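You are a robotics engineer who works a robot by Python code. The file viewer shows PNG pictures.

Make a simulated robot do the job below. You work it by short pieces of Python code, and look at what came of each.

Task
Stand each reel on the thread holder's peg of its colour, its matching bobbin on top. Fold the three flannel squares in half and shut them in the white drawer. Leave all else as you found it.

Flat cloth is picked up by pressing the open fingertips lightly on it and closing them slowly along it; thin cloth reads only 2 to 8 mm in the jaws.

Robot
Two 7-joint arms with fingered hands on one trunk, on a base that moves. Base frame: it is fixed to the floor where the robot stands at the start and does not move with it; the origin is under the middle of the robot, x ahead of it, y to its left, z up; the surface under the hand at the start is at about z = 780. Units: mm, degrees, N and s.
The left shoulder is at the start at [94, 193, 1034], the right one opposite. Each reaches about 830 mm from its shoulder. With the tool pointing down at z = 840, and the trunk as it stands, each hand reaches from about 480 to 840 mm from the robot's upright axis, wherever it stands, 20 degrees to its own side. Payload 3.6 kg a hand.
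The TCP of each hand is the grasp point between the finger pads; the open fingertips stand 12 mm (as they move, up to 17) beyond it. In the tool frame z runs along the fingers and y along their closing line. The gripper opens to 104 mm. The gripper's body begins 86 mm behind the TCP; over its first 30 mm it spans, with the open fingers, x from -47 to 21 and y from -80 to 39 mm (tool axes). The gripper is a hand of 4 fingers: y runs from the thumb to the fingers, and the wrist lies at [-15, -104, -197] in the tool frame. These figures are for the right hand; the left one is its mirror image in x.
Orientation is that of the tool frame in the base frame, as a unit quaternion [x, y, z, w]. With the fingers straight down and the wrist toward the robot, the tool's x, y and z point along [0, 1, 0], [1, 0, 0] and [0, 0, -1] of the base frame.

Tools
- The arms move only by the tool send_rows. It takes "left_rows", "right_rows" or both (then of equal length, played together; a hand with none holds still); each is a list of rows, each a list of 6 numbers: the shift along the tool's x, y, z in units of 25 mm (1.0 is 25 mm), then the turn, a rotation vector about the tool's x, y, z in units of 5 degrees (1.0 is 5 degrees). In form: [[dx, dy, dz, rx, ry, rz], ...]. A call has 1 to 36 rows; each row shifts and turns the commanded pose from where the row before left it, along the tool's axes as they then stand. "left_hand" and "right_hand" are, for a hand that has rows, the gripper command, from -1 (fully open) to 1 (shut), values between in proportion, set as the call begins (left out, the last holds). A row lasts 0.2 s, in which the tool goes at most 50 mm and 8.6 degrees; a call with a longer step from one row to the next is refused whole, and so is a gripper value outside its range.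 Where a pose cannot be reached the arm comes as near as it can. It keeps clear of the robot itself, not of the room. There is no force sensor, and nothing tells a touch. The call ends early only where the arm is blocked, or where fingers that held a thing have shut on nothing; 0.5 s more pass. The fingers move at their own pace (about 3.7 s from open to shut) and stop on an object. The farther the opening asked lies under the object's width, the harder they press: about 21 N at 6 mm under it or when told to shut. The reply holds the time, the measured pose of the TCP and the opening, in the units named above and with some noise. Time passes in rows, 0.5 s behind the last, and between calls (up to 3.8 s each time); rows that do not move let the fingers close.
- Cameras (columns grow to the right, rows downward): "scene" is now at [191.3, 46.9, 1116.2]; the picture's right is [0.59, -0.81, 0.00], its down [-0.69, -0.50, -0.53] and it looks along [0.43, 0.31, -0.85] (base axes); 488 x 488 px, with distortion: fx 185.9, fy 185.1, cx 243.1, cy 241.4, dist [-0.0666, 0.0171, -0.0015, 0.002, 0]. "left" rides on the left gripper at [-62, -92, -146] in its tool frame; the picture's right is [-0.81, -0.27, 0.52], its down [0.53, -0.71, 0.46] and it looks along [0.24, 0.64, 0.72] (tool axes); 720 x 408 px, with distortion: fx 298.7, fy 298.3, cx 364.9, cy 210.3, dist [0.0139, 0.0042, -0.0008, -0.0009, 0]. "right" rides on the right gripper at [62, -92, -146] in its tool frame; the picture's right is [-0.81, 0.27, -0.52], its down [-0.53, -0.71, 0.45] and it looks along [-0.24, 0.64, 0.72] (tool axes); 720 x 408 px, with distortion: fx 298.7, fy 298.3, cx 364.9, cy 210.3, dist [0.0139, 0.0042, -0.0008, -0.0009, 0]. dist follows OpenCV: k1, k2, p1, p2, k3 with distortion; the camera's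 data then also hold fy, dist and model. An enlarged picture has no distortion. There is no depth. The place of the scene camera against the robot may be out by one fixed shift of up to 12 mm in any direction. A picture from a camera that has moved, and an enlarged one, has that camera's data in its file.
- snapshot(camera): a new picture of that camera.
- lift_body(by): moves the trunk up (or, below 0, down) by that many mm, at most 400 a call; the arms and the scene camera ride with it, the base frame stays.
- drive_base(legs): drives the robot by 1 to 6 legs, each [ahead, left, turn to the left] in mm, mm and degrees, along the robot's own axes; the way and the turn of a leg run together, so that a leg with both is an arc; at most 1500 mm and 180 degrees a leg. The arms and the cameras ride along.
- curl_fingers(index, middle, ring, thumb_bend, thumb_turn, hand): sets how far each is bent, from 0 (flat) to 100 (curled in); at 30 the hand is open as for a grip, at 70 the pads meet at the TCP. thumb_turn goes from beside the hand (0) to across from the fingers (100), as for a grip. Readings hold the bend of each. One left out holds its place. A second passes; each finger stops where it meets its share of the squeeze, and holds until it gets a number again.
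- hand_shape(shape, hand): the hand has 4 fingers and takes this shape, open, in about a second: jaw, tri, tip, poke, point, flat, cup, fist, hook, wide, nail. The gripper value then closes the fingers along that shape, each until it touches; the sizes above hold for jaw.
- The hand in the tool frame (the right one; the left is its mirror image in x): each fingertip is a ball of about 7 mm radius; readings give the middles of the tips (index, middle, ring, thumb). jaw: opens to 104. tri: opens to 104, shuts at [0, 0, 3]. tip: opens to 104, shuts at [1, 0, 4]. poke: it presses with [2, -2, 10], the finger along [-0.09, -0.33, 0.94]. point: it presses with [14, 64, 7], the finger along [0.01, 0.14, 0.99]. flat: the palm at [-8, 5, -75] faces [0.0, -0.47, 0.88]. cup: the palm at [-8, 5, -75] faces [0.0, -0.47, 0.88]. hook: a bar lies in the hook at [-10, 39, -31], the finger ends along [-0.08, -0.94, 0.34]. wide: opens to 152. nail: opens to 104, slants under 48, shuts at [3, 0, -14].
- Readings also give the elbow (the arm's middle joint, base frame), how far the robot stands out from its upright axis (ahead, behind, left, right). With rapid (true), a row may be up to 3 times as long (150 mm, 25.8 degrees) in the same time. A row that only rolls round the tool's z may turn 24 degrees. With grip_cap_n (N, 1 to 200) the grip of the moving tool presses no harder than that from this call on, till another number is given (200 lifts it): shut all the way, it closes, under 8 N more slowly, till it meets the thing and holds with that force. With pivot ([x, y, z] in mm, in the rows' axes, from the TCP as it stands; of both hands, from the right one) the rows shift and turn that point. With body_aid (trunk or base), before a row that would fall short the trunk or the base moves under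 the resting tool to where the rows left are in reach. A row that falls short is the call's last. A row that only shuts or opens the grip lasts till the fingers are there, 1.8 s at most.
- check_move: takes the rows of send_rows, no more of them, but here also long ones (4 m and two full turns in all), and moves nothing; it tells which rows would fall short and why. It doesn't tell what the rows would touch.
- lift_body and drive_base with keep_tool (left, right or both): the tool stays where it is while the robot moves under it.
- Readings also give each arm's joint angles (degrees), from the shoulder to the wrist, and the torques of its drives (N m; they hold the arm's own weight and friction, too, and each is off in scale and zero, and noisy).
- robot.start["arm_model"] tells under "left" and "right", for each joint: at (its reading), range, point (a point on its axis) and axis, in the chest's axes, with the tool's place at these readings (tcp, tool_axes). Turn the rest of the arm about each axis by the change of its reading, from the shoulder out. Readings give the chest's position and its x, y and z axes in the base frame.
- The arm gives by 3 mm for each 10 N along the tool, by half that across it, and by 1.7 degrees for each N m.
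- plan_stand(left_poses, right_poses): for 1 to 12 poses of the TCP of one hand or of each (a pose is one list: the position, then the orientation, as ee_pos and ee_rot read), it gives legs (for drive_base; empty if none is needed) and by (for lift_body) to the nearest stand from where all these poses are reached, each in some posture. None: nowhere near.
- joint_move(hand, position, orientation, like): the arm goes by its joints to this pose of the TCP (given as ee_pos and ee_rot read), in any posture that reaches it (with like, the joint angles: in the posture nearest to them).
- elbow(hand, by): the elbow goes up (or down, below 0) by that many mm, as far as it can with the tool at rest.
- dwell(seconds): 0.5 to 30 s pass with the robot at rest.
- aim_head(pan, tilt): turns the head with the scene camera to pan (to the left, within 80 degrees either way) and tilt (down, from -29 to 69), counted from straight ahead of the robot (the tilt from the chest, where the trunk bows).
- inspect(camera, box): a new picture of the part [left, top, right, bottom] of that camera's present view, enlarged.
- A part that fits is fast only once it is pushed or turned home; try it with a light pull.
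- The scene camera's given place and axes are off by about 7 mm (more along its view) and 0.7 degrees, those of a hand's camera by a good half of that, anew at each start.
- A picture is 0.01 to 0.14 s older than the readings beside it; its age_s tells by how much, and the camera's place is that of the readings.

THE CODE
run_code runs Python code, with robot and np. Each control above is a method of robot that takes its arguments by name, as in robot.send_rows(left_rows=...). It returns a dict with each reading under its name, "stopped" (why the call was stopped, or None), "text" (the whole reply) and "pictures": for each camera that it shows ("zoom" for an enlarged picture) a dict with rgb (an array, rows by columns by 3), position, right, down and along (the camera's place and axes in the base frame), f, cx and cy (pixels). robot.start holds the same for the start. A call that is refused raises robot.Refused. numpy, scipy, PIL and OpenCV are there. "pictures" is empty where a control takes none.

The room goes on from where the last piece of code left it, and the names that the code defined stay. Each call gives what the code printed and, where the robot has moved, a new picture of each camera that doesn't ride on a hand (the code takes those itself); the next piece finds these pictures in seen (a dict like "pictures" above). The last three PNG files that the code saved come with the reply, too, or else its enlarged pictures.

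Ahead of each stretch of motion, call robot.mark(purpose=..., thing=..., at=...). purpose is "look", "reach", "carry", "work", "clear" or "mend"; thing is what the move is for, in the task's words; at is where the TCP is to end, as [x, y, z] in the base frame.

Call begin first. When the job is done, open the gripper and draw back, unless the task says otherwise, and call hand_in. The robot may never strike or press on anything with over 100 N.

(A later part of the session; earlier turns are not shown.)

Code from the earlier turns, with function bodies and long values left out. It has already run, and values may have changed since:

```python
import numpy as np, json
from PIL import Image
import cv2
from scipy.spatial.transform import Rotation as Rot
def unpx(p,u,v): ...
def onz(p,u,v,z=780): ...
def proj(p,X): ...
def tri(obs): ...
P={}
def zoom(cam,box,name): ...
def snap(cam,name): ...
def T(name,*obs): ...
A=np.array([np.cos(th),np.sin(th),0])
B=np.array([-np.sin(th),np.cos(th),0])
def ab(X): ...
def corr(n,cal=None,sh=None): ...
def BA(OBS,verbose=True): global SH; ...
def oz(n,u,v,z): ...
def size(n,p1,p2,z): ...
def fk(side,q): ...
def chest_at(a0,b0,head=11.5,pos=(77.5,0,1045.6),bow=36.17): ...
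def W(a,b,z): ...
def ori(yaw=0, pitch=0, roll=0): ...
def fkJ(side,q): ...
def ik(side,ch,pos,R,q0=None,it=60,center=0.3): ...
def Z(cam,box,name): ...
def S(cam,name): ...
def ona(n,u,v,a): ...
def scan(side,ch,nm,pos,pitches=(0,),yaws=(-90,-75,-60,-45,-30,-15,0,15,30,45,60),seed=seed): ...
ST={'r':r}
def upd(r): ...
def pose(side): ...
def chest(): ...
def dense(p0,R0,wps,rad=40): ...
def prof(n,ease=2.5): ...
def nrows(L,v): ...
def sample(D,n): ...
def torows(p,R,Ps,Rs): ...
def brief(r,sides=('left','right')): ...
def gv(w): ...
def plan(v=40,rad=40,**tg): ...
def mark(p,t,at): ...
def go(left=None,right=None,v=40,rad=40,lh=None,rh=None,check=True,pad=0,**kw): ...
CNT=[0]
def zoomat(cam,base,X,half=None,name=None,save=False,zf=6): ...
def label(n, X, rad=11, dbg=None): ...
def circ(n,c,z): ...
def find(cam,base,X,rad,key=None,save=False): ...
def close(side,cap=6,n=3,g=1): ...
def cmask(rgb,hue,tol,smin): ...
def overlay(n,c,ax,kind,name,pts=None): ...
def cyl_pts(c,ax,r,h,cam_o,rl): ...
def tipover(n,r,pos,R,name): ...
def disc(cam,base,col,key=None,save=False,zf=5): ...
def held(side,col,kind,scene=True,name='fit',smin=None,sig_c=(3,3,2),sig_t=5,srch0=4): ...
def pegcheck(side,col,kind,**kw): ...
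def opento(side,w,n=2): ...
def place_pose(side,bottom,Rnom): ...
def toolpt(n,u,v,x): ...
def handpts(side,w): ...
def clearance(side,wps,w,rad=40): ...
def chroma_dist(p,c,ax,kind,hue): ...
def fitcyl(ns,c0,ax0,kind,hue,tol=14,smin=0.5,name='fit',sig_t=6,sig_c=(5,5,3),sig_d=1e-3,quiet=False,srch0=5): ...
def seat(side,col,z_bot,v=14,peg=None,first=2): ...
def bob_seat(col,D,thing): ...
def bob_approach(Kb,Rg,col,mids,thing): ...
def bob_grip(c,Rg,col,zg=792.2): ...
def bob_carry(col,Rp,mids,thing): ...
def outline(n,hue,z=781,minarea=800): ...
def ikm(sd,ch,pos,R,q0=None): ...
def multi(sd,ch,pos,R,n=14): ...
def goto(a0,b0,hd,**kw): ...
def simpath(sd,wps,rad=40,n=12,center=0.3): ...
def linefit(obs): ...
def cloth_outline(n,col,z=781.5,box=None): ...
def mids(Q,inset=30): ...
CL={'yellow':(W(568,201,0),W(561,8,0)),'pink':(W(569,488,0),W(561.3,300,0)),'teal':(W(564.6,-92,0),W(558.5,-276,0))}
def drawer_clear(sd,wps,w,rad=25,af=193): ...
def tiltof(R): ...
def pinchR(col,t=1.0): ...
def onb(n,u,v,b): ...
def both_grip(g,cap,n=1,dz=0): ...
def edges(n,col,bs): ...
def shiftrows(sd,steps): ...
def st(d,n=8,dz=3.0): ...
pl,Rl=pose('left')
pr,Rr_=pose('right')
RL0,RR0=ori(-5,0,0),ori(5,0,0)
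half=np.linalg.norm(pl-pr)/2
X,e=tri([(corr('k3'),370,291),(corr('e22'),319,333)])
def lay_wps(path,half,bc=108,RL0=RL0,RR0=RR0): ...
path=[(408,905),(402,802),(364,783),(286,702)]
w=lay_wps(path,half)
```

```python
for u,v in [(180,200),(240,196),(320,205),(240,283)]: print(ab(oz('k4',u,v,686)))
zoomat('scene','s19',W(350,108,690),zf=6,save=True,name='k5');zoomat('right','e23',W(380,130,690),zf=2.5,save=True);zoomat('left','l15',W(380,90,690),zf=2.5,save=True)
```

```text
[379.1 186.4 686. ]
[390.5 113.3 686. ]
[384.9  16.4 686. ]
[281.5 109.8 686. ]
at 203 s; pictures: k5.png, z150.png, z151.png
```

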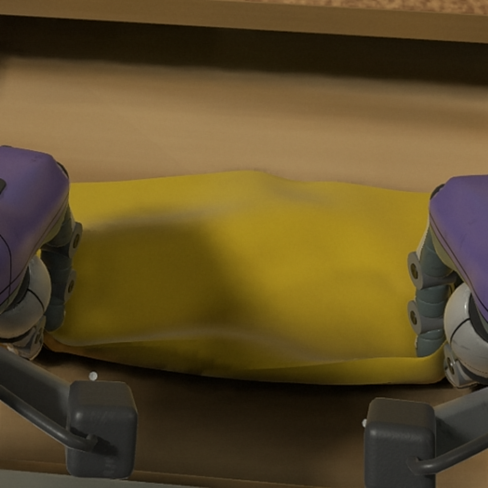

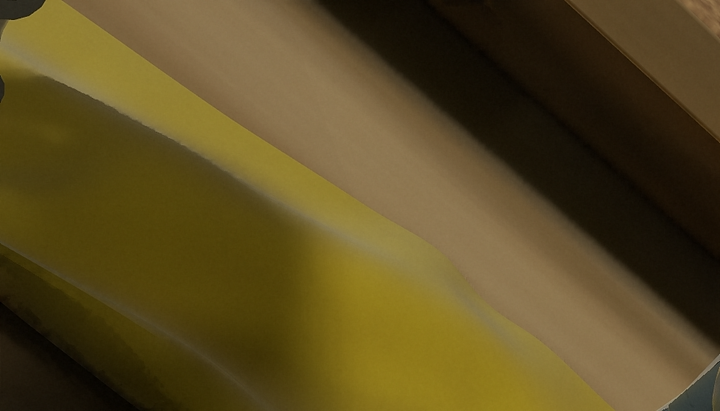

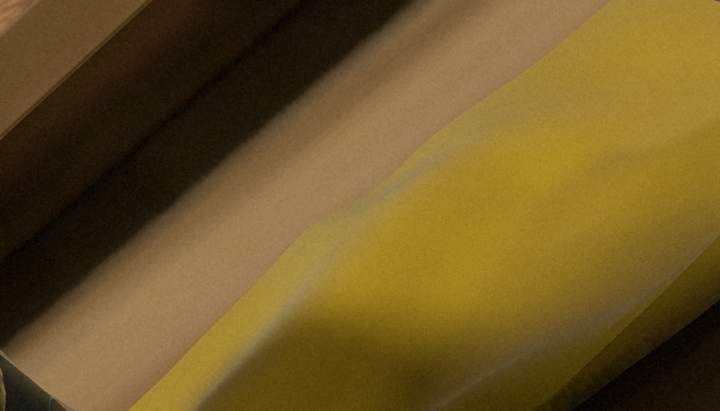

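```python
def ortho(n,a0,a1,b0,b1,z,res=0.5):
    p=corr(n);aa=np.arange(a1,a0,-res);bb=np.arange(b1,b0,-res);AA,BB=np.meshgrid(aa,bb,indexing='ij')
    X=AA[...,None]*A+BB[...,None]*B+np.array([0,0,z]);uv=proj(p,X.reshape(-1,3)).reshape(*AA.shape,2).astype(np.float32)
    return cv2.remap(p['rgb'],uv[...,0],uv[...,1],cv2.INTER_LINEAR)
nR=zoomat('right','e23',W(340,115,695),zf=1.6);nL=zoomat('left','l15',W(340,100,695),zf=1.6)
ims=[ortho(n,265,405,10,210,690,0.4) for n in (nR,nL,'k5')]
ims=[np.clip(255*(i/np.percentile(i,99))**0.8,0,255).astype(np.uint8) for i in ims]
Image.fromarray(np.vstack(ims)).save('o1.png')
for nm,o in [('kink',[('k5',255,170),('z150',432,243),('z151',305,230)]),('shadow at crest',[('k5',190,215),('z150',305,232)])]:
    X,e=tri([(corr(n),u,v) for n,u,v in o]);print(nm,ab(X),e)
```

```text
kink [390.1 105.5 688.4] [2.4, 1.8, 0.7]
shadow at crest [366.2 136.  680.6] [0.7, 0.7]
at 203 s; pictures: o1.png
```

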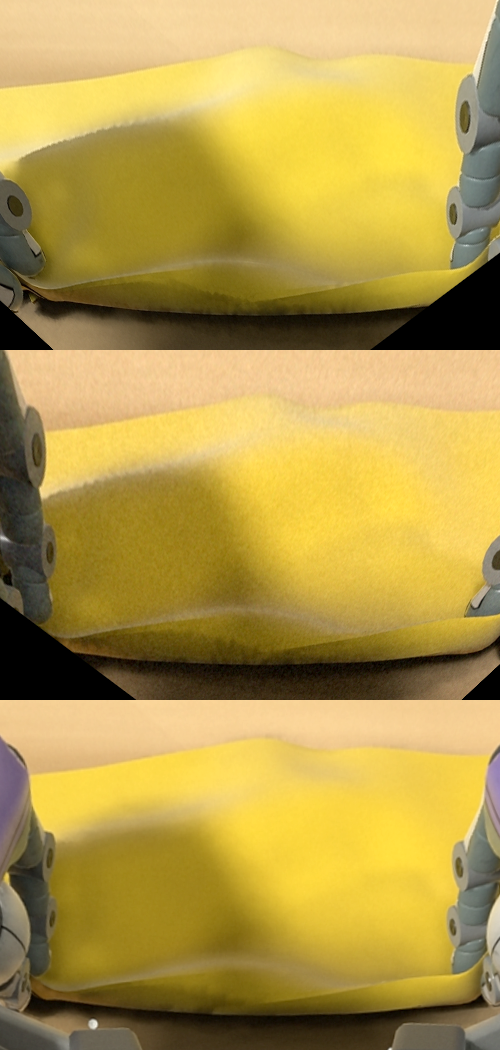

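```python
mark('mend','yellow flannel square',W(160,108,885))
w=lay_wps([(330,770),(305,890)],half)
r=go(**w,v=28,rad=30)
S('scene','s20');zoomat('scene','s20',W(305,108,830),zf=2.6,save=True,name='k6')
r=goto(-322,105,11.5);brief(r)
S('left','l16');S('right','e24');S('scene','s21');zoomat('scene','s21',W(200,108,800),zf=2.6,save=True,name='k7')
```

```text
t 205.5 stopped None
left abz [305.1 204.7 890.4] open 0.0 q [101.6, 39.8, -50.4, 131.0, 52.0, -107.4, 64.4] tips [[-9.1, 14.0, 2.6], [9.3, 11.9, 4.4], [25.5, -3.2, -65.9], [-1.1, 0.7, 2.7]] elbow [151.  476.5 946. ]
right abz [305.3  12.1 890. ] open 3.4 q [131.7, 45.8, -84.8, 130.2, -117.8, 87.5, -101.2] tips [[9.9, 10.9, 4.0], [-8.4, 16.7, 1.8], [-25.2, -3.5, -65.4], [-2.3, 1.4, 2.2]] elbow [ 146.3 -294.1 1060. ]
leg [-141.7    1.8    0.2] now [-327.4  103.6] 11.5 None
t 207.6 stopped None
left abz [164.1 207.1 890.2] open 0.0 q [101.5, 39.8, -50.4, 131.0, 52.0, -107.4, 64.4] tips [[-9.1, 14.0, 2.6], [9.3, 11.9, 4.4], [25.5, -3.2, -65.9], [-1.1, 0.7, 2.7]] elbow [ 10.6 478.5 945. ]
right abz [164.9  14.5 890. ] open 3.4 q [131.6, 45.8, -84.9, 130.2, -117.8, 87.4, -101.2] tips [[9.9, 10.9, 4.0], [-8.4, 16.7, 1.8], [-25.2, -3.5, -65.4], [-2.3, 1.4, 2.2]] elbow [   6.9 -292.2 1060. ]
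at 209 s; pictures: scene, e24.png, s21.png, k7.png
```

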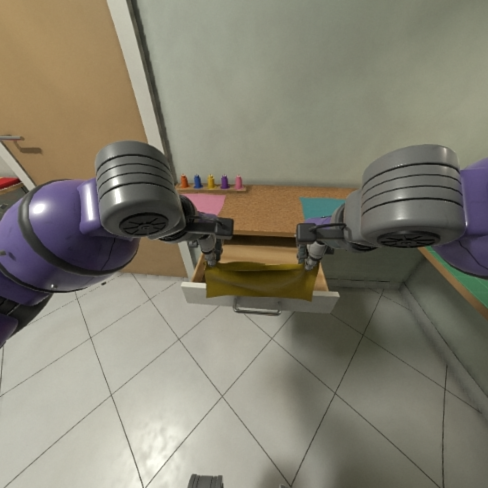

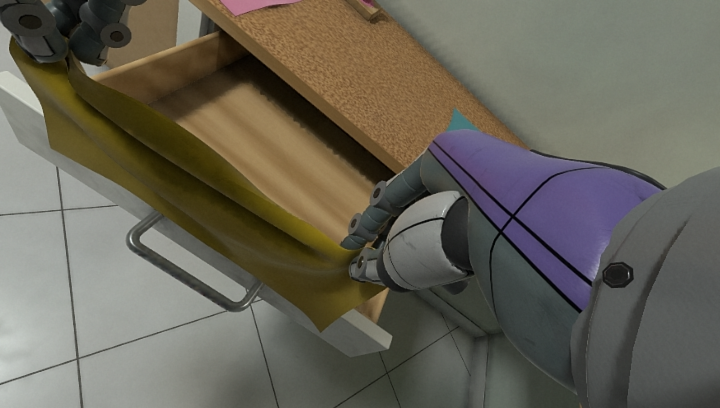

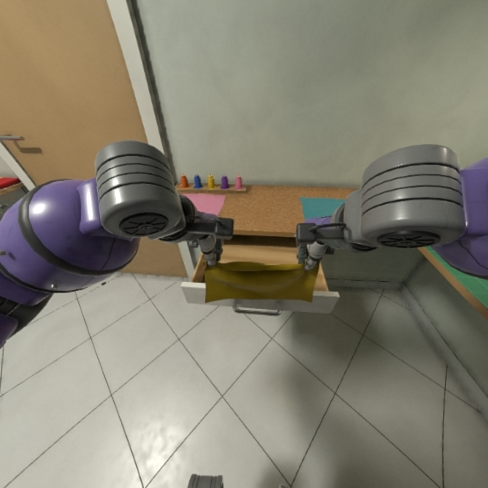

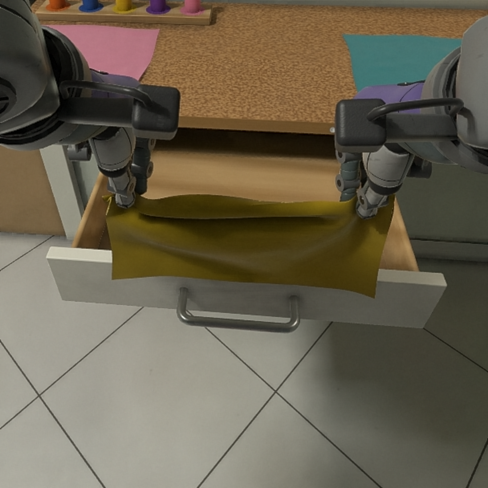

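```python
mark('carry','yellow flannel square',W(352,108,701))
path=[(153,872),(153,832),(225,828),(272,795),(290,750),(302,717),(352,702)]
w=lay_wps(path,half)
for sd in w: drawer_clear(sd,w[sd],8,18)
r=go(**w,v=19,rad=18)
S('left','l17');S('right','e25');S('scene','s22')
zoomat('scene','s22',W(310,108,700),zf=3.4,save=True,name='k8')
```

```text
left clear of front/bar/table/sides [34.6 94.9 25.8 42.4]
right clear of front/bar/table/sides [34.6 94.9 25.8 42.4]
t 213.8 stopped None
left abz [352.2 204.4 701.4] open 0.0 q [94.1, 26.2, -62.8, 78.2, 35.3, -66.2, 43.4] tips [[-9.1, 14.0, 2.6], [9.3, 11.9, 4.4], [25.5, -3.2, -65.9], [-1.1, 0.7, 2.7]] elbow [ 25.5 411.2 891. ]
right abz [351.4  12.4 701.6] open 3.4 q [113.1, 28.3, -94.4, 77.6, -130.8, 54.0, -120.8] tips [[9.9, 10.9, 4.0], [-8.4, 16.7, 1.8], [-25.2, -3.5, -65.4], [-2.3, 1.4, 2.2]] elbow [  49.9 -211.2  967. ]
at 214 s; pictures: scene, e25.png, s22.png, k8.png
```

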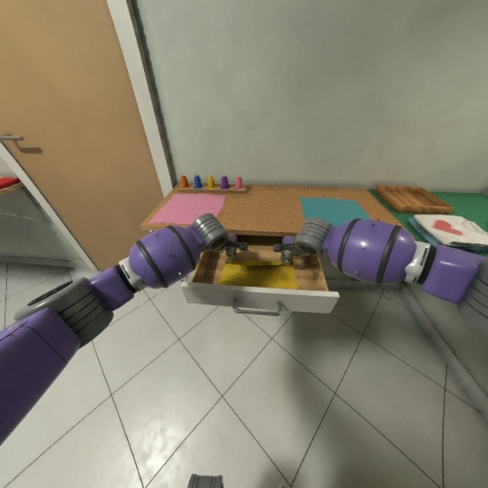

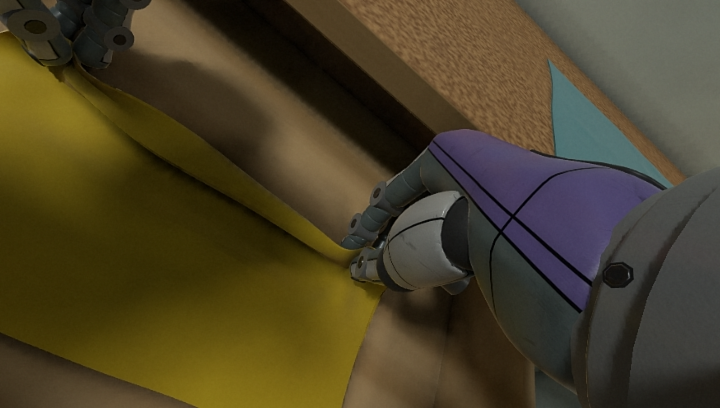

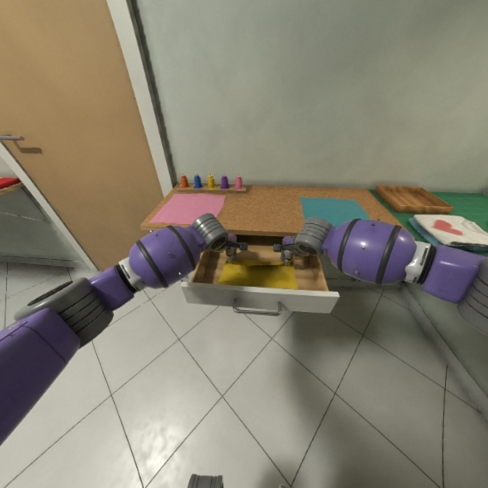

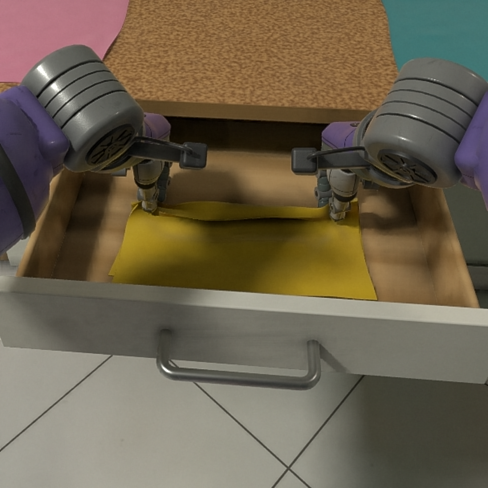

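```python
mark('clear','yellow flannel square',W(345,108,800))
r=both_grip(gv(34),20)
S('left','l18');S('right','e26');S('scene','s23')
zoomat('scene','s23',W(320,108,700),zf=5,save=True,name='k9')
```

```text
t 215.0 stopped None
left abz [352.2 204.3 701.6] open 34.9 q [94.1, 26.2, -62.8, 78.2, 35.3, -66.2, 43.4] tips [[-8.8, 23.9, 4.3], [8.1, 23.9, 3.8], [25.0, -6.6, -54.9], [0.8, -25.4, 2.8]] elbow [ 25.5 411.2 891. ]
right abz [351.5  12.3 701.7] open 33.5 q [113.1, 28.3, -94.4, 77.7, -130.8, 54.0, -120.8] tips [[9.0, 24.7, 4.1], [-7.7, 24.3, 3.2], [-24.1, -6.7, -55.4], [-0.4, -25.5, 2.7]] elbow [  49.9 -211.2  967. ]
at 215 s; pictures: scene, e26.png, s23.png, k9.png
```

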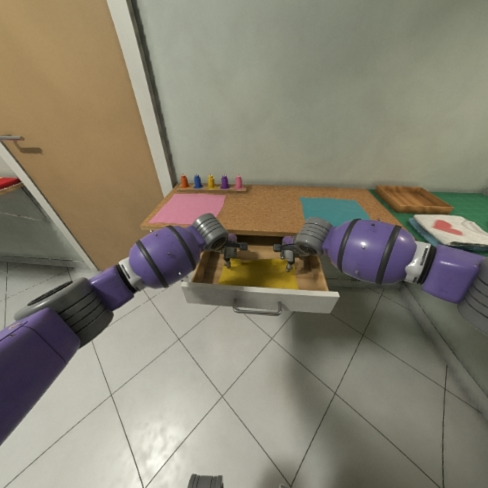

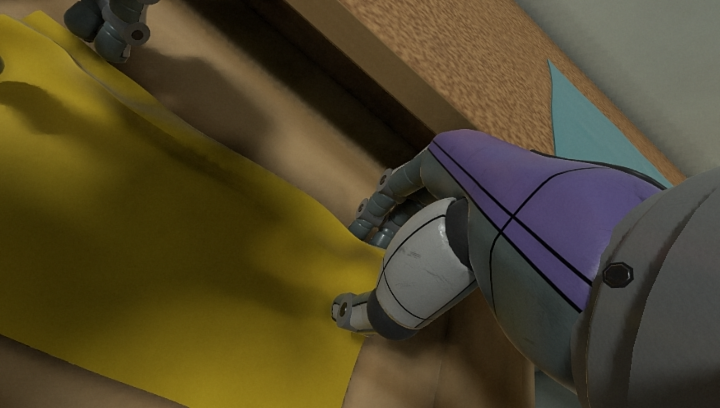

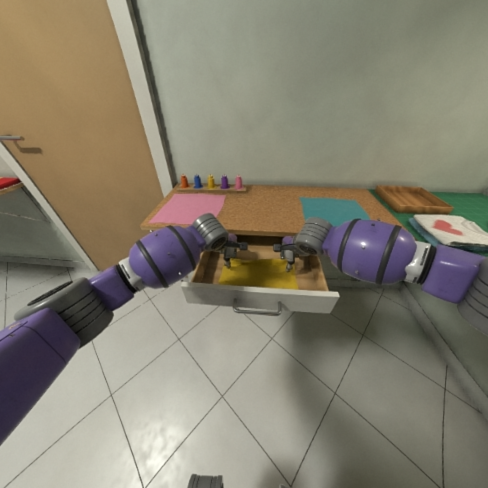

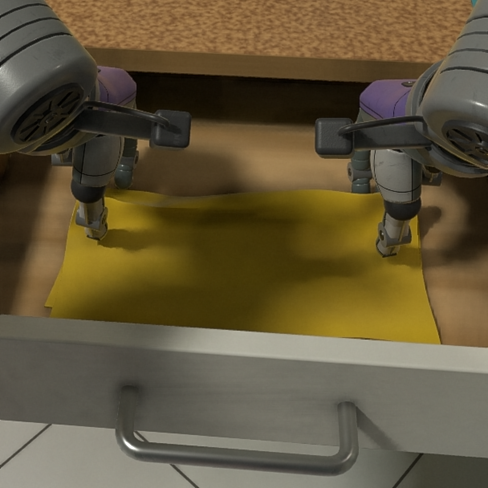

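```python
def to_cloth(col,a0,b0,hd,thing):
    L,Rr=CL[col];RL,RR=pinchR(col,0.7)
    x,y,h=ST['r']['robot x, y, heading'];c0=np.array([x,y,0]);c1=W(a0,b0,0);Rz=Rot.from_euler('z',h-hd,degrees=True).as_matrix()
    w={}
    for sd,X,R_ in (('left',L,RL),('right',Rr,RR)):
        p,R=pose(sd);Xr=c0+Rz@(X+A*5-c1)+[0,0,845]
        w[sd]=[(np.r_[(p-A*6)[:2],815],R),(Xr,Rz@R_)];drawer_clear(sd,w[sd],66,25)
        print(sd,ik(sd,chest_at(a0,b0,hd),X+A*5+[0,0,790],R_,ST['r'][sd+'_joint angles'])[:3])
    r=go(**w,v=36,rad=25,lh=gv(66),rh=gv(66))
    CNT[0]+=1;nm='dr%d'%CNT[0];S('scene',nm);zoomat('scene',nm,W(320,108,700),zf=4.5,save=True,name=nm+'z')
    mark('reach',thing,(L+Rr)/2+[0,0,791])
    r=goto(a0,b0,hd);brief(r);return nm+'z'
nz=to_cloth('pink',-172,394,11.5,'pink flannel square')
Q=cloth_outline(nz,'yellow',686);print('yellow footprint',Q.min(0),Q.max(0))
S('scene','s24');zoomat('scene','s24',W(562,394,790),zf=4.5,save=True,name='m0')
```

```text
left clear of front/bar/table/sides [ 80.7 134.4  10.8  42. ]
left (array([109.7,  16.4, -62.9,  55. ,  47.8, -65.6,  27.9]), np.float64(2.0495186137532011e-13), np.float64(39.36103796534833))
right clear of front/bar/table/sides [ 80.5 133.9  11.4  42.6]
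right (array([ 125.2,   19.8,  -98. ,   59.1, -112. ,   54.7, -133.8]), np.float64(6.355287432313019e-14), np.float64(38.168236561063026))
t 217.1 stopped None
left abz [417.9 196.9 845.4] open 64.3 q [112.6, 16.4, -57.8, 57.7, 47.2, -73.3, 26.6] tips [[-8.3, 39.9, 4.1], [8.0, 39.7, 4.0], [25.0, -6.6, -54.9], [0.3, -40.5, 3.0]] elbow [ 72.4 360.8 979. ]
right abz [409.7   9.1 845.4] open 64.8 q [126.0, 21.1, -87.9, 61.6, -114.8, 64.0, -137.1] tips [[9.0, 40.5, 4.2], [-7.9, 40.6, 3.7], [-24.1, -6.7, -55.4], [-0.3, -41.0, 2.4]] elbow [  70.6 -174.6 1036. ]
leg [155.9 290.4   0. ] now [-163.2  398.6] 11.3 None
t 220.5 stopped None
left abz [573.  489.1 845. ] open 64.3 q [112.5, 16.5, -57.9, 58.0, 47.1, -73.2, 26.8] tips [[-8.3, 39.9, 4.1], [8.0, 39.7, 4.0], [25.0, -6.6, -54.9], [0.3, -40.5, 3.0]] elbow [227.7 652.7 978. ]
right abz [565.4 301.4 844.7] open 64.8 q [125.9, 21.1, -87.9, 61.6, -115.0, 63.8, -136.9] tips [[9.0, 40.5, 4.2], [-7.9, 40.6, 3.7], [-24.1, -6.7, -55.4], [-0.3, -41.0, 2.4]] elbow [ 226.1  118.3 1035. ]
yellow footprint [257.6 -16.7 686. ] [388.9 235.1 686. ]
at 220 s; pictures: scene, dr154z.png, s24.png, m0.png
```

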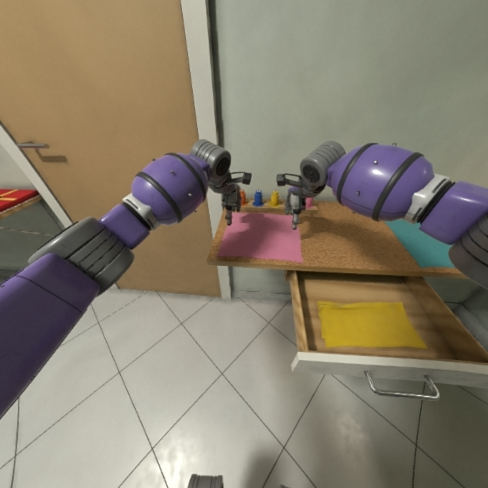

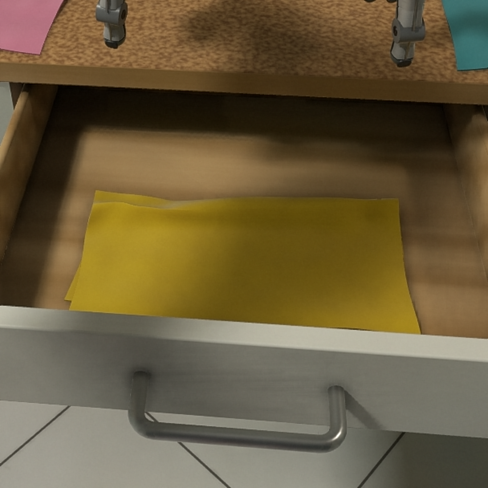

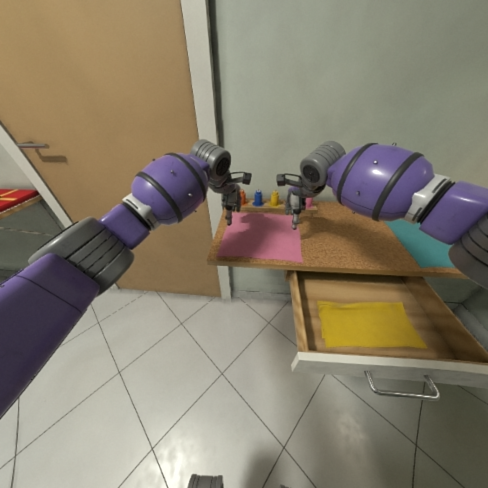

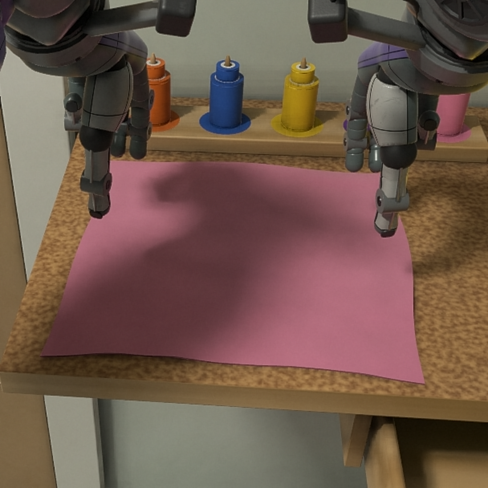

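```python
zoomat('scene','s24',W(320,120,690),zf=3.6,save=True,name='m1')
Q=cloth_outline('m1','yellow',686);print('yellow footprint',Q.min(0),Q.max(0))
edges('m0','pink',(488,455,394,335,300))
L,Rr=CL['pink'];RL,RR=pinchR('pink',0.7)
tq0={sd:np.array(ST['r'][sd+'_joint torques']) for sd in('left','right')}
Lp=L+A*4+[0,0,789.3];Rp=Rr+A*4+[0,0,789.3]
r=go(left=[(Lp+[0,0,25],RL),(Lp,RL)],right=[(Rp+[0,0,25],RR),(Rp,RR)],v=13)
print([tiltof(pose(sd)[1]) for sd in('left','right')])
for sd in('left','right'): print(sd,np.round(np.array(r[sd+'_joint torques'])-tq0[sd],1))
mark('work','pink flannel square',(Lp+Rp)/2-A*20)
r=upd(robot.send_rows(left_rows=shiftrows('left',st(13,8,0)),right_rows=shiftrows('right',st(13,8,0)),left_hand=gv(36),right_hand=gv(36),grip_cap_n=6));brief(r)
S('left','l19');S('right','e27');S('scene','s25');zoomat('scene','s25',W(562,394,790),zf=4.5,save=True,name='m2')
edges('m2','pink',(488,455,394,335,300))
```

```text
yellow footprint [246.  -22.9 686. ] [386.1 237.9 686. ]
[(488, 447.6, 691.4), (455, 448.2, 692.0), (394, 444.4, 694.6), (335, 443.4, 688.3), (300, 438.2, 686.1)]
t 222.3 stopped None
left abz [573.3 487.7 792.1] open 64.1 q [107.3, 16.2, -58.5, 57.2, 44.1, -67.8, 27.5] tips [[-8.3, 39.9, 4.1], [7.0, 40.2, 3.0], [25.0, -6.6, -54.9], [0.3, -40.5, 3.0]] elbow [221.2 651.  951. ]
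right abz [565.7 300.7 792. ] open 64.6 q [121.1, 21.0, -89.7, 61.1, -118.6, 58.6, -134.6] tips [[9.0, 40.5, 4.2], [-7.9, 39.7, 2.7], [-24.1, -6.7, -55.4], [-0.3, -41.0, 2.4]] elbow [ 225.1  118.5 1009. ]
[(np.float64(0.49), np.float64(0.02)), (np.float64(0.34), np.float64(-0.12))]
left [-5.   0.2 -1.6  0.2  0.1 -0.4  0.1]
right [-2.   0.4 -0.9 -0.2  0.2  0.2  0. ]
t 224.1 stopped stopped in row 6 (left hand): the held thing left the tool; the commanded pose is now the measured one
left abz [566.1 488.1 792.4] open 33.5 q [106.3, 17.8, -58.4, 61.3, 43.5, -69.0, 29.2] tips [[-7.8, 21.7, 2.9], [9.3, 24.9, 3.6], [25.1, -6.9, -58.6], [0.4, -16.8, 0.6]] elbow [217.9 659.8 946. ]
right abz [558.7 300.7 792.1] open 31.9 q [121.2, 22.5, -90.0, 64.6, -119.5, 59.3, -132.5] tips [[8.8, 22.2, 4.1], [-9.2, 22.6, 2.7], [-25.7, -4.8, -63.9], [0.9, -17.3, 1.2]] elbow [ 223.5  110.7 1010. ]
[(488, 447.7, 596.5), (455, 448.4, 678.5), (394, 443.9, 681.2), (335, 442.9, 673.6), (300, 438.2, 587.2)]
at 224 s; pictures: scene, e27.png, s25.png, m2.png
```

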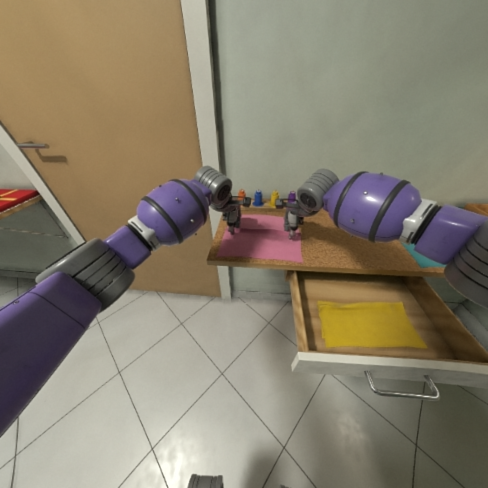

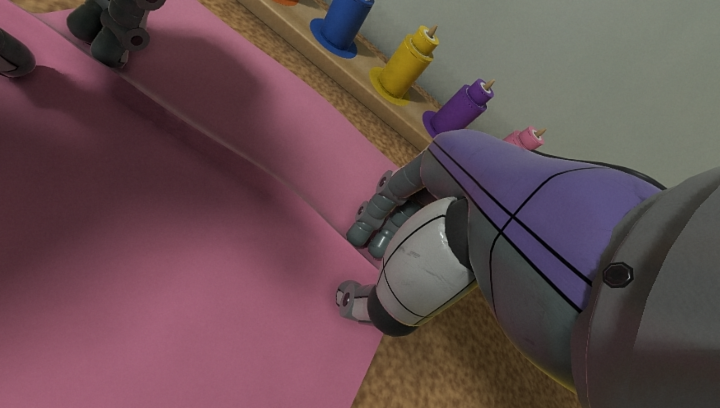

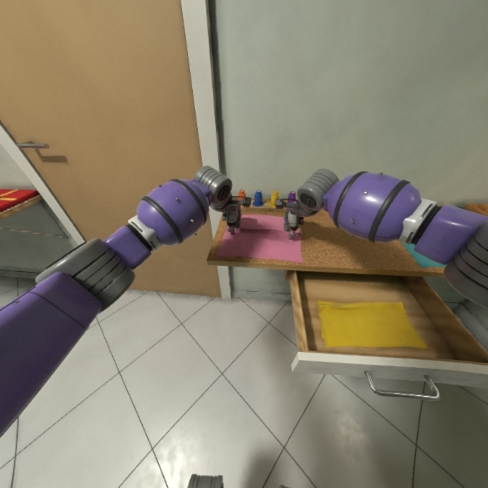

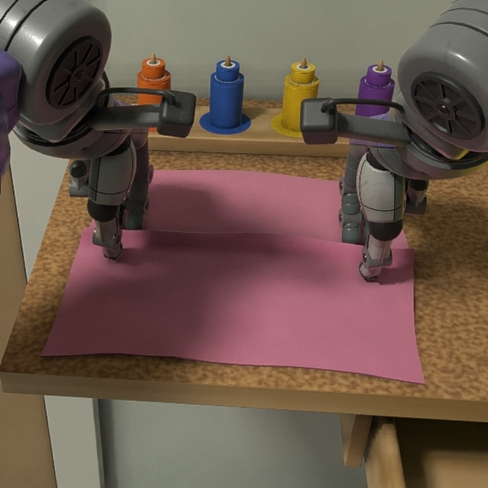

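```python
r=upd(robot.send_rows(left_rows=shiftrows('left',st(17.5,5)+[np.zeros(3)]*2),right_rows=shiftrows('right',st(17.5,5)+[np.zeros(3)]*2),left_hand=1,right_hand=1,grip_cap_n=6));brief(r)
S('left','l20');S('right','e28');S('scene','s26')
zoomat('scene','s26',W(562,394,790),zf=4.5,save=True,name='m3');zoomat('right','e28',pose('right')[0],zf=3,save=True);zoomat('left','l20',pose('left')[0],zf=3,save=True)
edges('m3','pink',(488,455,394,335,300))
```

```text
t 226.6 stopped None
left abz [549.  487.2 792.4] open 8.3 q [104.4, 20.5, -58.3, 68.3, 42.4, -71.2, 32.4] tips [[-7.6, 19.9, 4.4], [7.7, 14.9, 2.9], [24.7, -7.3, -56.9], [-1.1, 2.1, 1.0]] elbow [211.7 674.3 938. ]
right abz [540.1 301.7 792.8] open 8.6 q [121.3, 25.4, -90.4, 71.3, -121.1, 61.0, -128.6] tips [[9.3, 20.0, 3.6], [-7.8, 12.9, 4.2], [-25.0, -6.4, -54.6], [-1.1, -5.5, 4.2]] elbow [ 218.4   95.4 1010. ]
[(488, 445.6, 550.8), (455, 447.4, 658.2), (394, 445.6, 662.2), (335, 447.9, 652.6), (300, 445.3, 557.1)]
at 227 s; pictures: scene, m3.png, z155.png, z156.png
```

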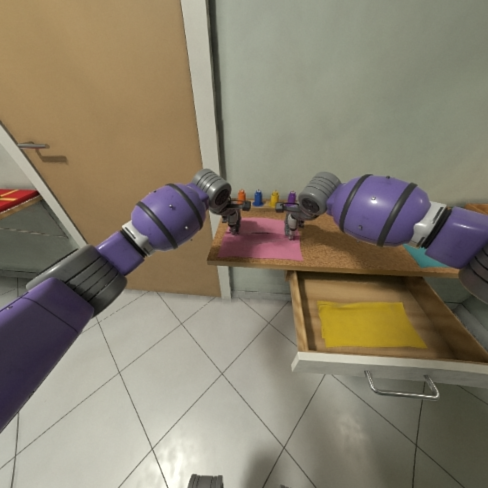

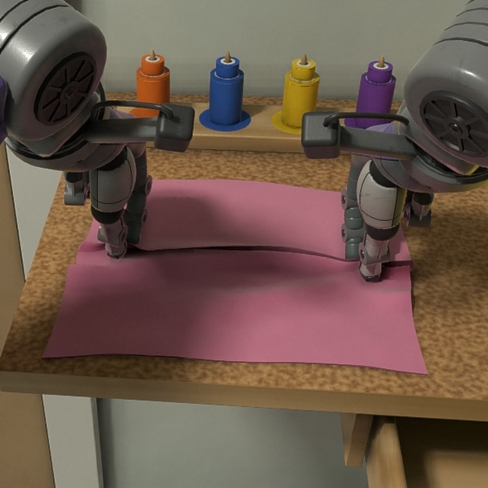

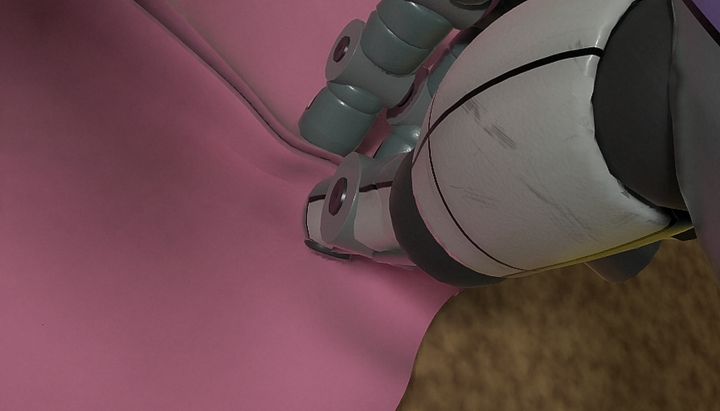

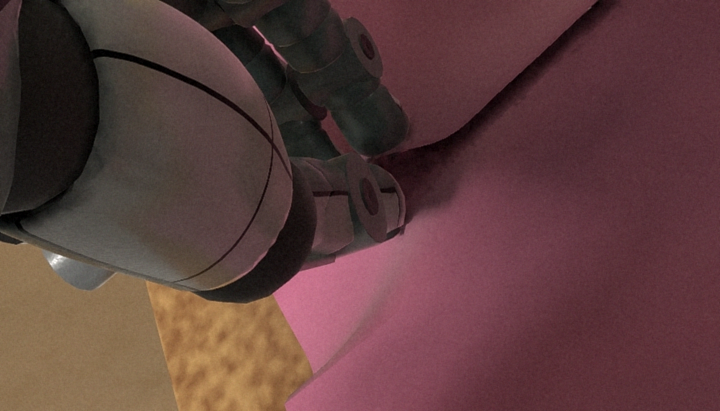

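```python
zoomat('right','e28',pose('left')[0]-[0,0,8],zf=4,save=True,name='m4');zoomat('left','l20',pose('right')[0]-[0,0,8],zf=4,save=True,name='m5')
a=P['e28']['rgb'];b_=P['l20']['rgb'];Image.fromarray(np.vstack([a,b_])).save('m6.png')
```

```text
at 227 s; pictures: m4.png, m5.png, m6.png
```

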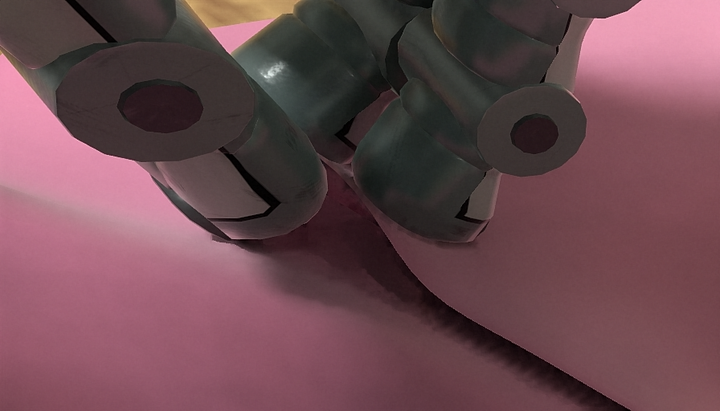

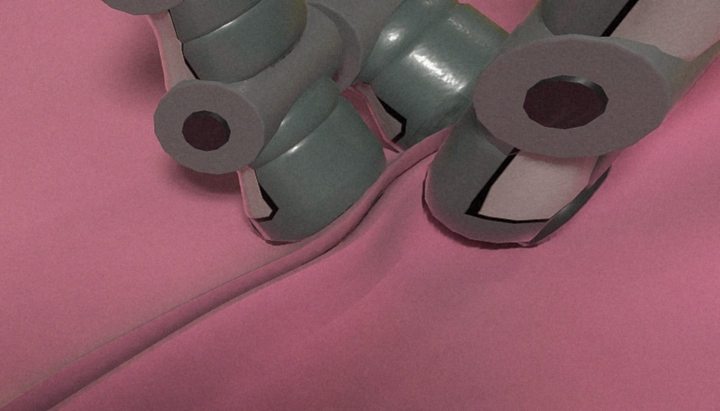

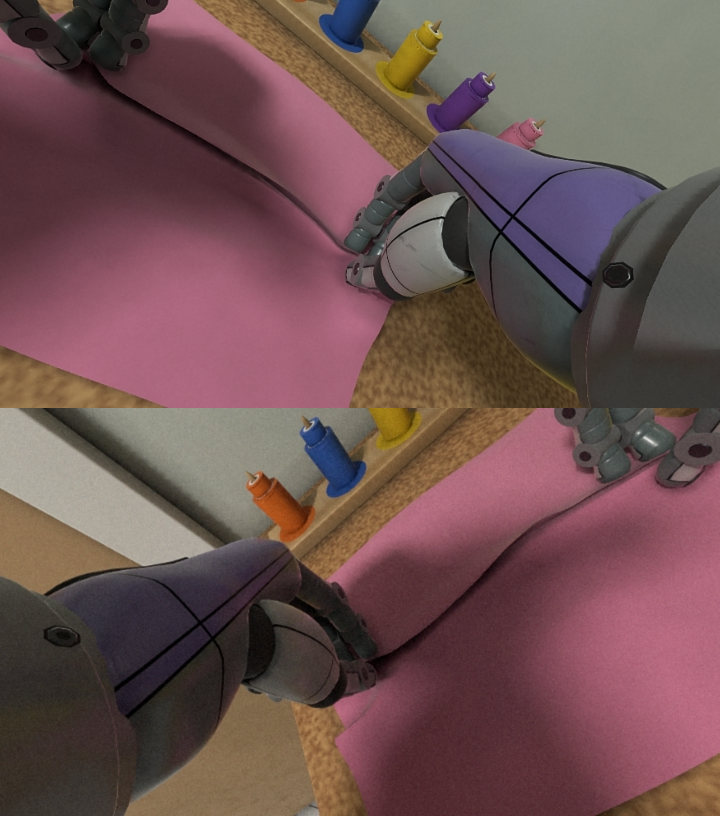

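```python
mark('mend','pink flannel square',W(560,394,791))
def st2(lst): return [A*a+np.array([0,0,z]) for a,z in lst]
seq=[(0,0),(0,0),(0,3),(1,5),(2,6),(3,5),(3,3)]
r=upd(robot.send_rows(left_rows=shiftrows('left',st2(seq)),right_rows=shiftrows('right',st2(seq)),left_hand=1,right_hand=1,grip_cap_n=9));brief(r)
def look3(tag,col,bc,bs):
    S('left',tag+'l');S('right',tag+'r');S('scene',tag+'s')
    zoomat('scene',tag+'s',W(562,bc,790),zf=4.5,save=True,name=tag);zoomat('right',tag+'r',np.r_[pose('left')[0][:2],792],zf=2.5,save=True,name=tag+'L');zoomat('left',tag+'l',np.r_[pose('right')[0][:2],792],zf=2.5,save=True,name=tag+'R')
    edges(tag,col,bs)
look3('n0','pink',394,(488,455,394,335,300))
```

```text
t 229.2 stopped None
left abz [557.6 487.3 811.6] open 8.8 q [106.9, 19.1, -57.4, 65.3, 43.6, -72.5, 30.4] tips [[-8.5, 16.7, 2.0], [8.9, 13.5, 3.1], [25.2, -3.9, -66.2], [-2.1, 3.1, 1.4]] elbow [217.4 667.1 951. ]
right abz [550.4 300.6 810.7] open 2.5 q [122.9, 24.2, -89.5, 68.3, -119.0, 61.9, -131.4] tips [[8.3, 14.3, 3.0], [-7.6, 12.2, 4.3], [-25.4, -4.0, -66.4], [0.1, -0.7, 2.9]] elbow [ 220.8  102.  1019. ]
[(488, 442.9, 625.5), (455, 449.2, 652.6), (394, 451.9, 660.0), (335, 459.2, 651.5), (300, 460.8, 592.4)]
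at 229 s; pictures: scene, n0.png, n0L.png, n0R.png
```

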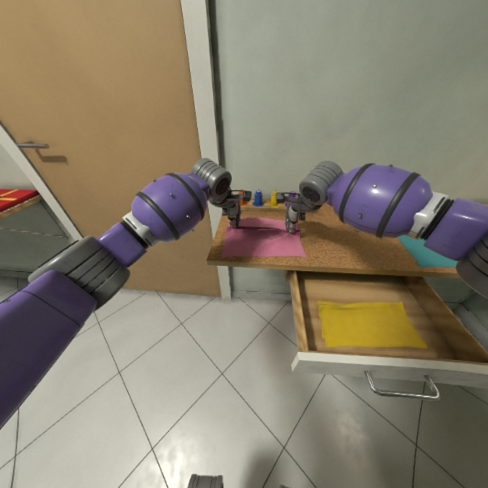

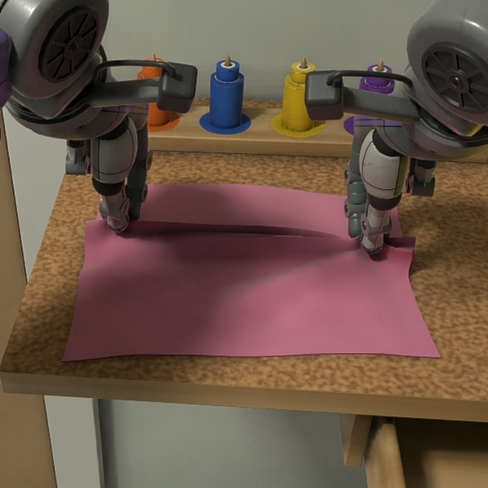

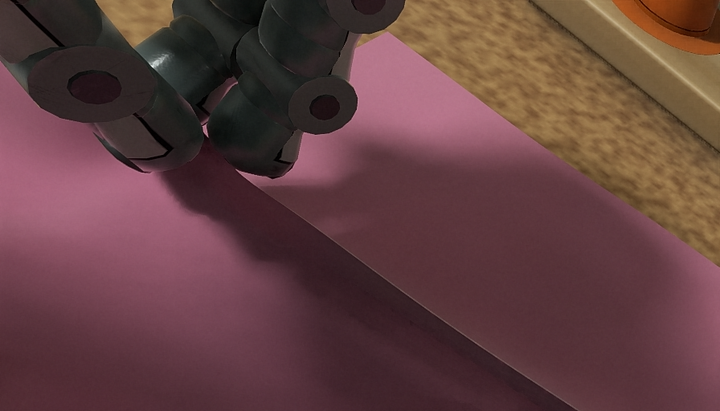

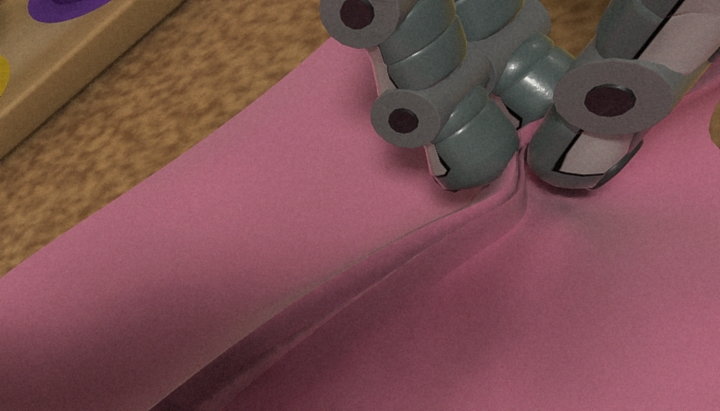

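```python
r=both_grip(gv(56),20)
look3('n1','pink',394,(488,455,394,335,300))
```

```text
t 230.3 stopped None
left abz [557.7 487.8 811.3] open 54.5 q [106.9, 19.1, -57.4, 65.3, 43.6, -72.5, 30.4] tips [[-8.8, 35.3, 3.9], [9.1, 35.1, 4.4], [24.8, -6.5, -55.1], [-0.4, -36.2, 2.5]] elbow [217.4 667.1 950. ]
right abz [550.4 300.7 810.7] open 53.3 q [122.9, 24.2, -89.5, 68.4, -119.1, 61.9, -131.4] tips [[9.2, 35.6, 4.3], [-8.3, 35.0, 4.2], [-24.9, -7.5, -56.0], [-0.5, -34.5, 3.1]] elbow [ 220.8  102.  1019. ]
[(488, 442.9, 649.9), (455, 449.2, 652.6), (394, 451.9, 659.9), (335, 458.2, 651.5), (300, 460.8, 634.7)]
at 230 s; pictures: scene, n1.png, n1L.png, n1R.png
```

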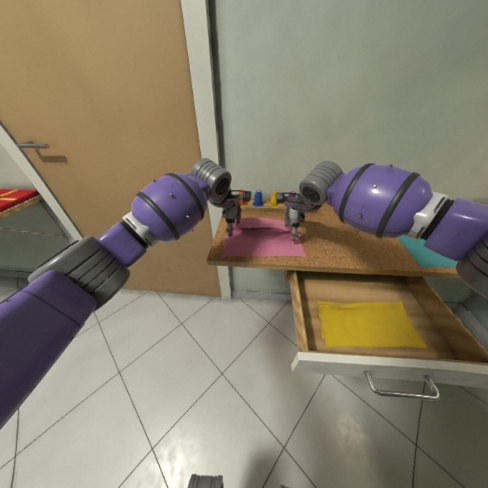

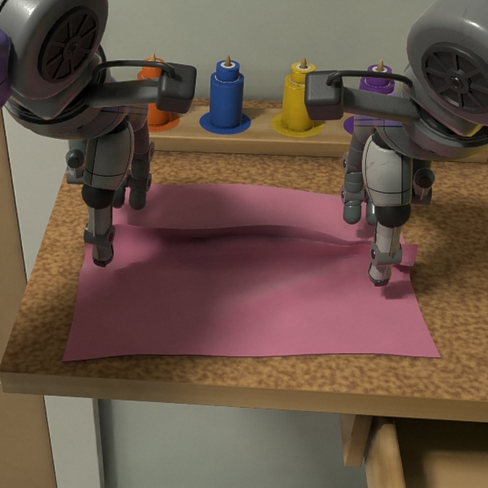

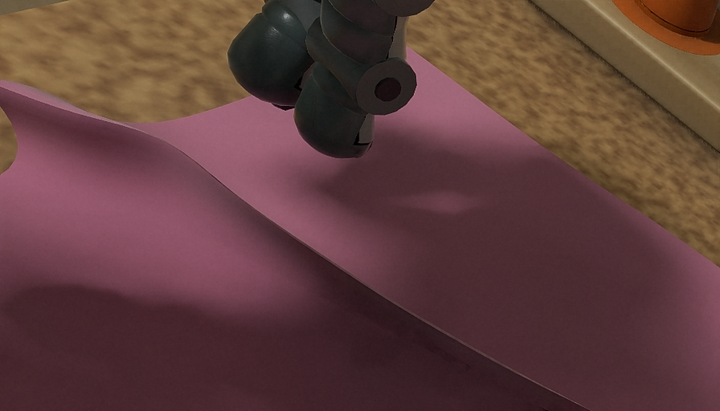

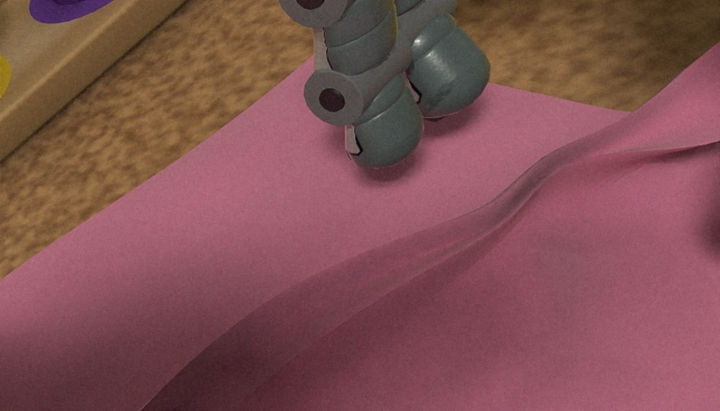

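```python
RLt=pinchR('pink',-1.2)[0];RRt=pinchR('pink',-0.1)[1]
r=go(left=[(W(547,486,806),RLt),(W(547,486,790),RLt)],right=[(W(554,302,806),RRt),(W(554,302,793.5),RRt)],v=6,rad=5,lh=gv(72),rh=gv(54))
print([tiltof(pose(sd)[1]) for sd in('left','right')])
look3('n2','pink',394,(488,455,394,335,300))
r=upd(robot.send_rows(left_rows=shiftrows('left',st2([(1.8,0)]*8+[(0,0)])),left_hand=gv(30),grip_cap_n=20));brief(r,['left'])
look3('n3','pink',394,(488,455,394,335,300))
```

```text
t 232.0 stopped None
left abz [547.5 485.6 792.7] open 72.2 q [103.3, 21.2, -57.7, 70.6, 41.0, -71.0, 33.6] tips [[-8.9, 43.2, 4.1], [9.2, 42.7, 4.4], [24.8, -6.5, -55.1], [-0.2, -43.7, 3.2]] elbow [208.4 678.1 933. ]
right abz [554.1 301.7 793.5] open 54.4 q [121.2, 23.4, -90.1, 66.9, -120.6, 59.7, -130.9] tips [[9.9, 34.9, 4.0], [-7.9, 34.5, 3.6], [-24.9, -7.5, -56.0], [-0.5, -34.5, 3.1]] elbow [ 221.6  106.  1010.1]
[(np.float64(-1.29), np.float64(-0.21)), (np.float64(-0.07), np.float64(-0.09))]
[(488, 443.8, 600.7), (455, 449.1, 654.9), (394, 451.8, 659.2), (335, 458.1, 651.0), (300, 460.7, 594.8)]
t 234.3 stopped None
left abz [561.5 485.6 792.1] open 9.7 q [104.5, 19.1, -57.4, 65.3, 41.3, -69.0, 31.2] tips [[-9.2, 8.2, 3.7], [9.1, 8.5, 3.2], [25.2, -5.8, -61.1], [-0.2, -13.0, 1.6]] elbow [213.2 666.9 938. ]
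[(488, 486.4, 594.9), (455, 479.8, 646.9), (394, 467.1, 654.3), (335, 462.8, 649.1), (300, 456.3, 595.9)]
at 234 s; pictures: scene, n3.png, n3L.png, n3R.png
```

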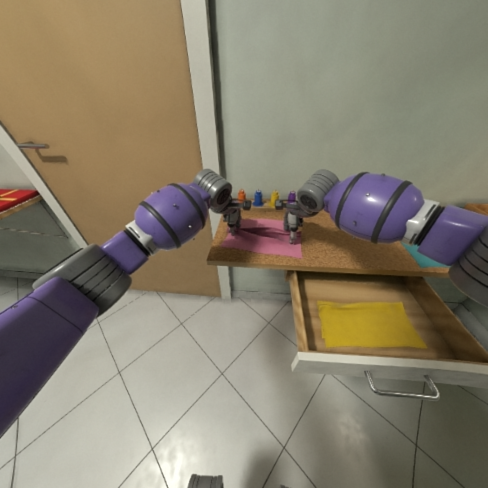

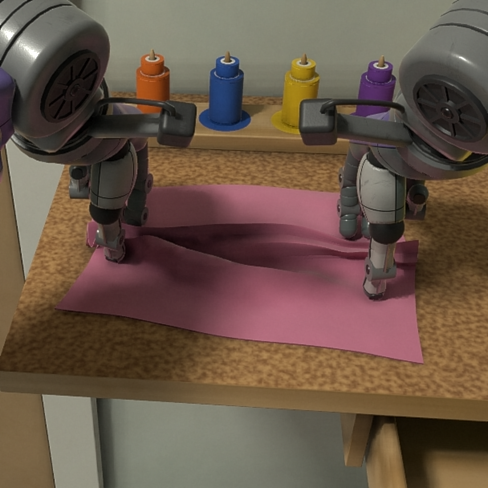

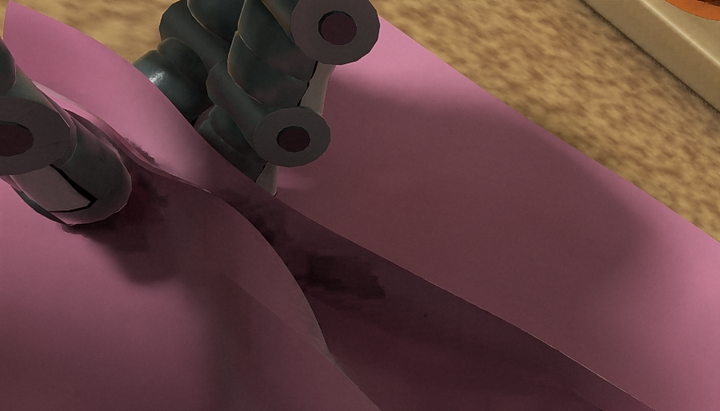

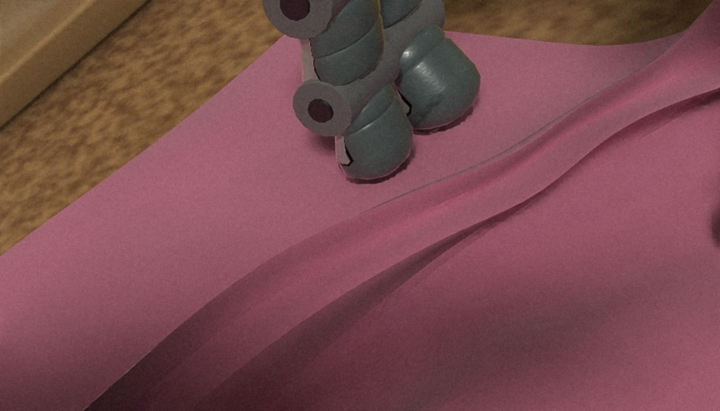

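```python
def seqrows(sd,steps,R2=None):
    p,R=pose(sd);Ps=p+np.cumsum(np.array(steps),0);return torows(p,R,Ps,[R if R2 is None else R2]*len(Ps))
RRt=pinchR('pink',-1.3)[1]
ls=st2([(-46/16,0)]*16+[(0,0)])
rs=st2([(0,-3.3)]+[(-30/9,0)]*9+[(0,0)]*7)
r=upd(robot.send_rows(left_rows=seqrows('left',ls),right_rows=seqrows('right',rs,RRt),left_hand=gv(101),right_hand=gv(101),grip_cap_n=20));brief(r)
print([tiltof(pose(sd)[1]) for sd in('left','right')])
look3('n4','pink',394,(488,455,394,335,300))
```

```text
t 238.2 stopped None
left abz [515.8 485.  792.2] open 101.9 q [101.0, 25.5, -58.4, 81.5, 40.3, -74.8, 38.9] tips [[-9.4, 57.1, 2.5], [9.0, 57.0, 3.6], [24.7, -6.9, -55.2], [-0.1, -60.4, 0.3]] elbow [197.5 699.7 925. ]
right abz [524.1 302.2 790.6] open 98.3 q [120.9, 28.5, -91.0, 79.0, -125.1, 61.9, -123.1] tips [[9.0, 56.8, 2.3], [-6.8, 57.5, 4.1], [-24.9, -7.5, -56.0], [0.3, -59.0, 1.3]] elbow [ 211.1   79.5 1009. ]
[(np.float64(-1.05), np.float64(-0.12)), (np.float64(-1.15), np.float64(0.02))]
[(488, 448.5, 573.6), (455, 460.6, 642.3), (394, 459.6, 662.2), (335, 447.4, 656.6), (300, 436.6, 581.6)]
at 238 s; pictures: scene, n4.png, n4L.png, n4R.png
```

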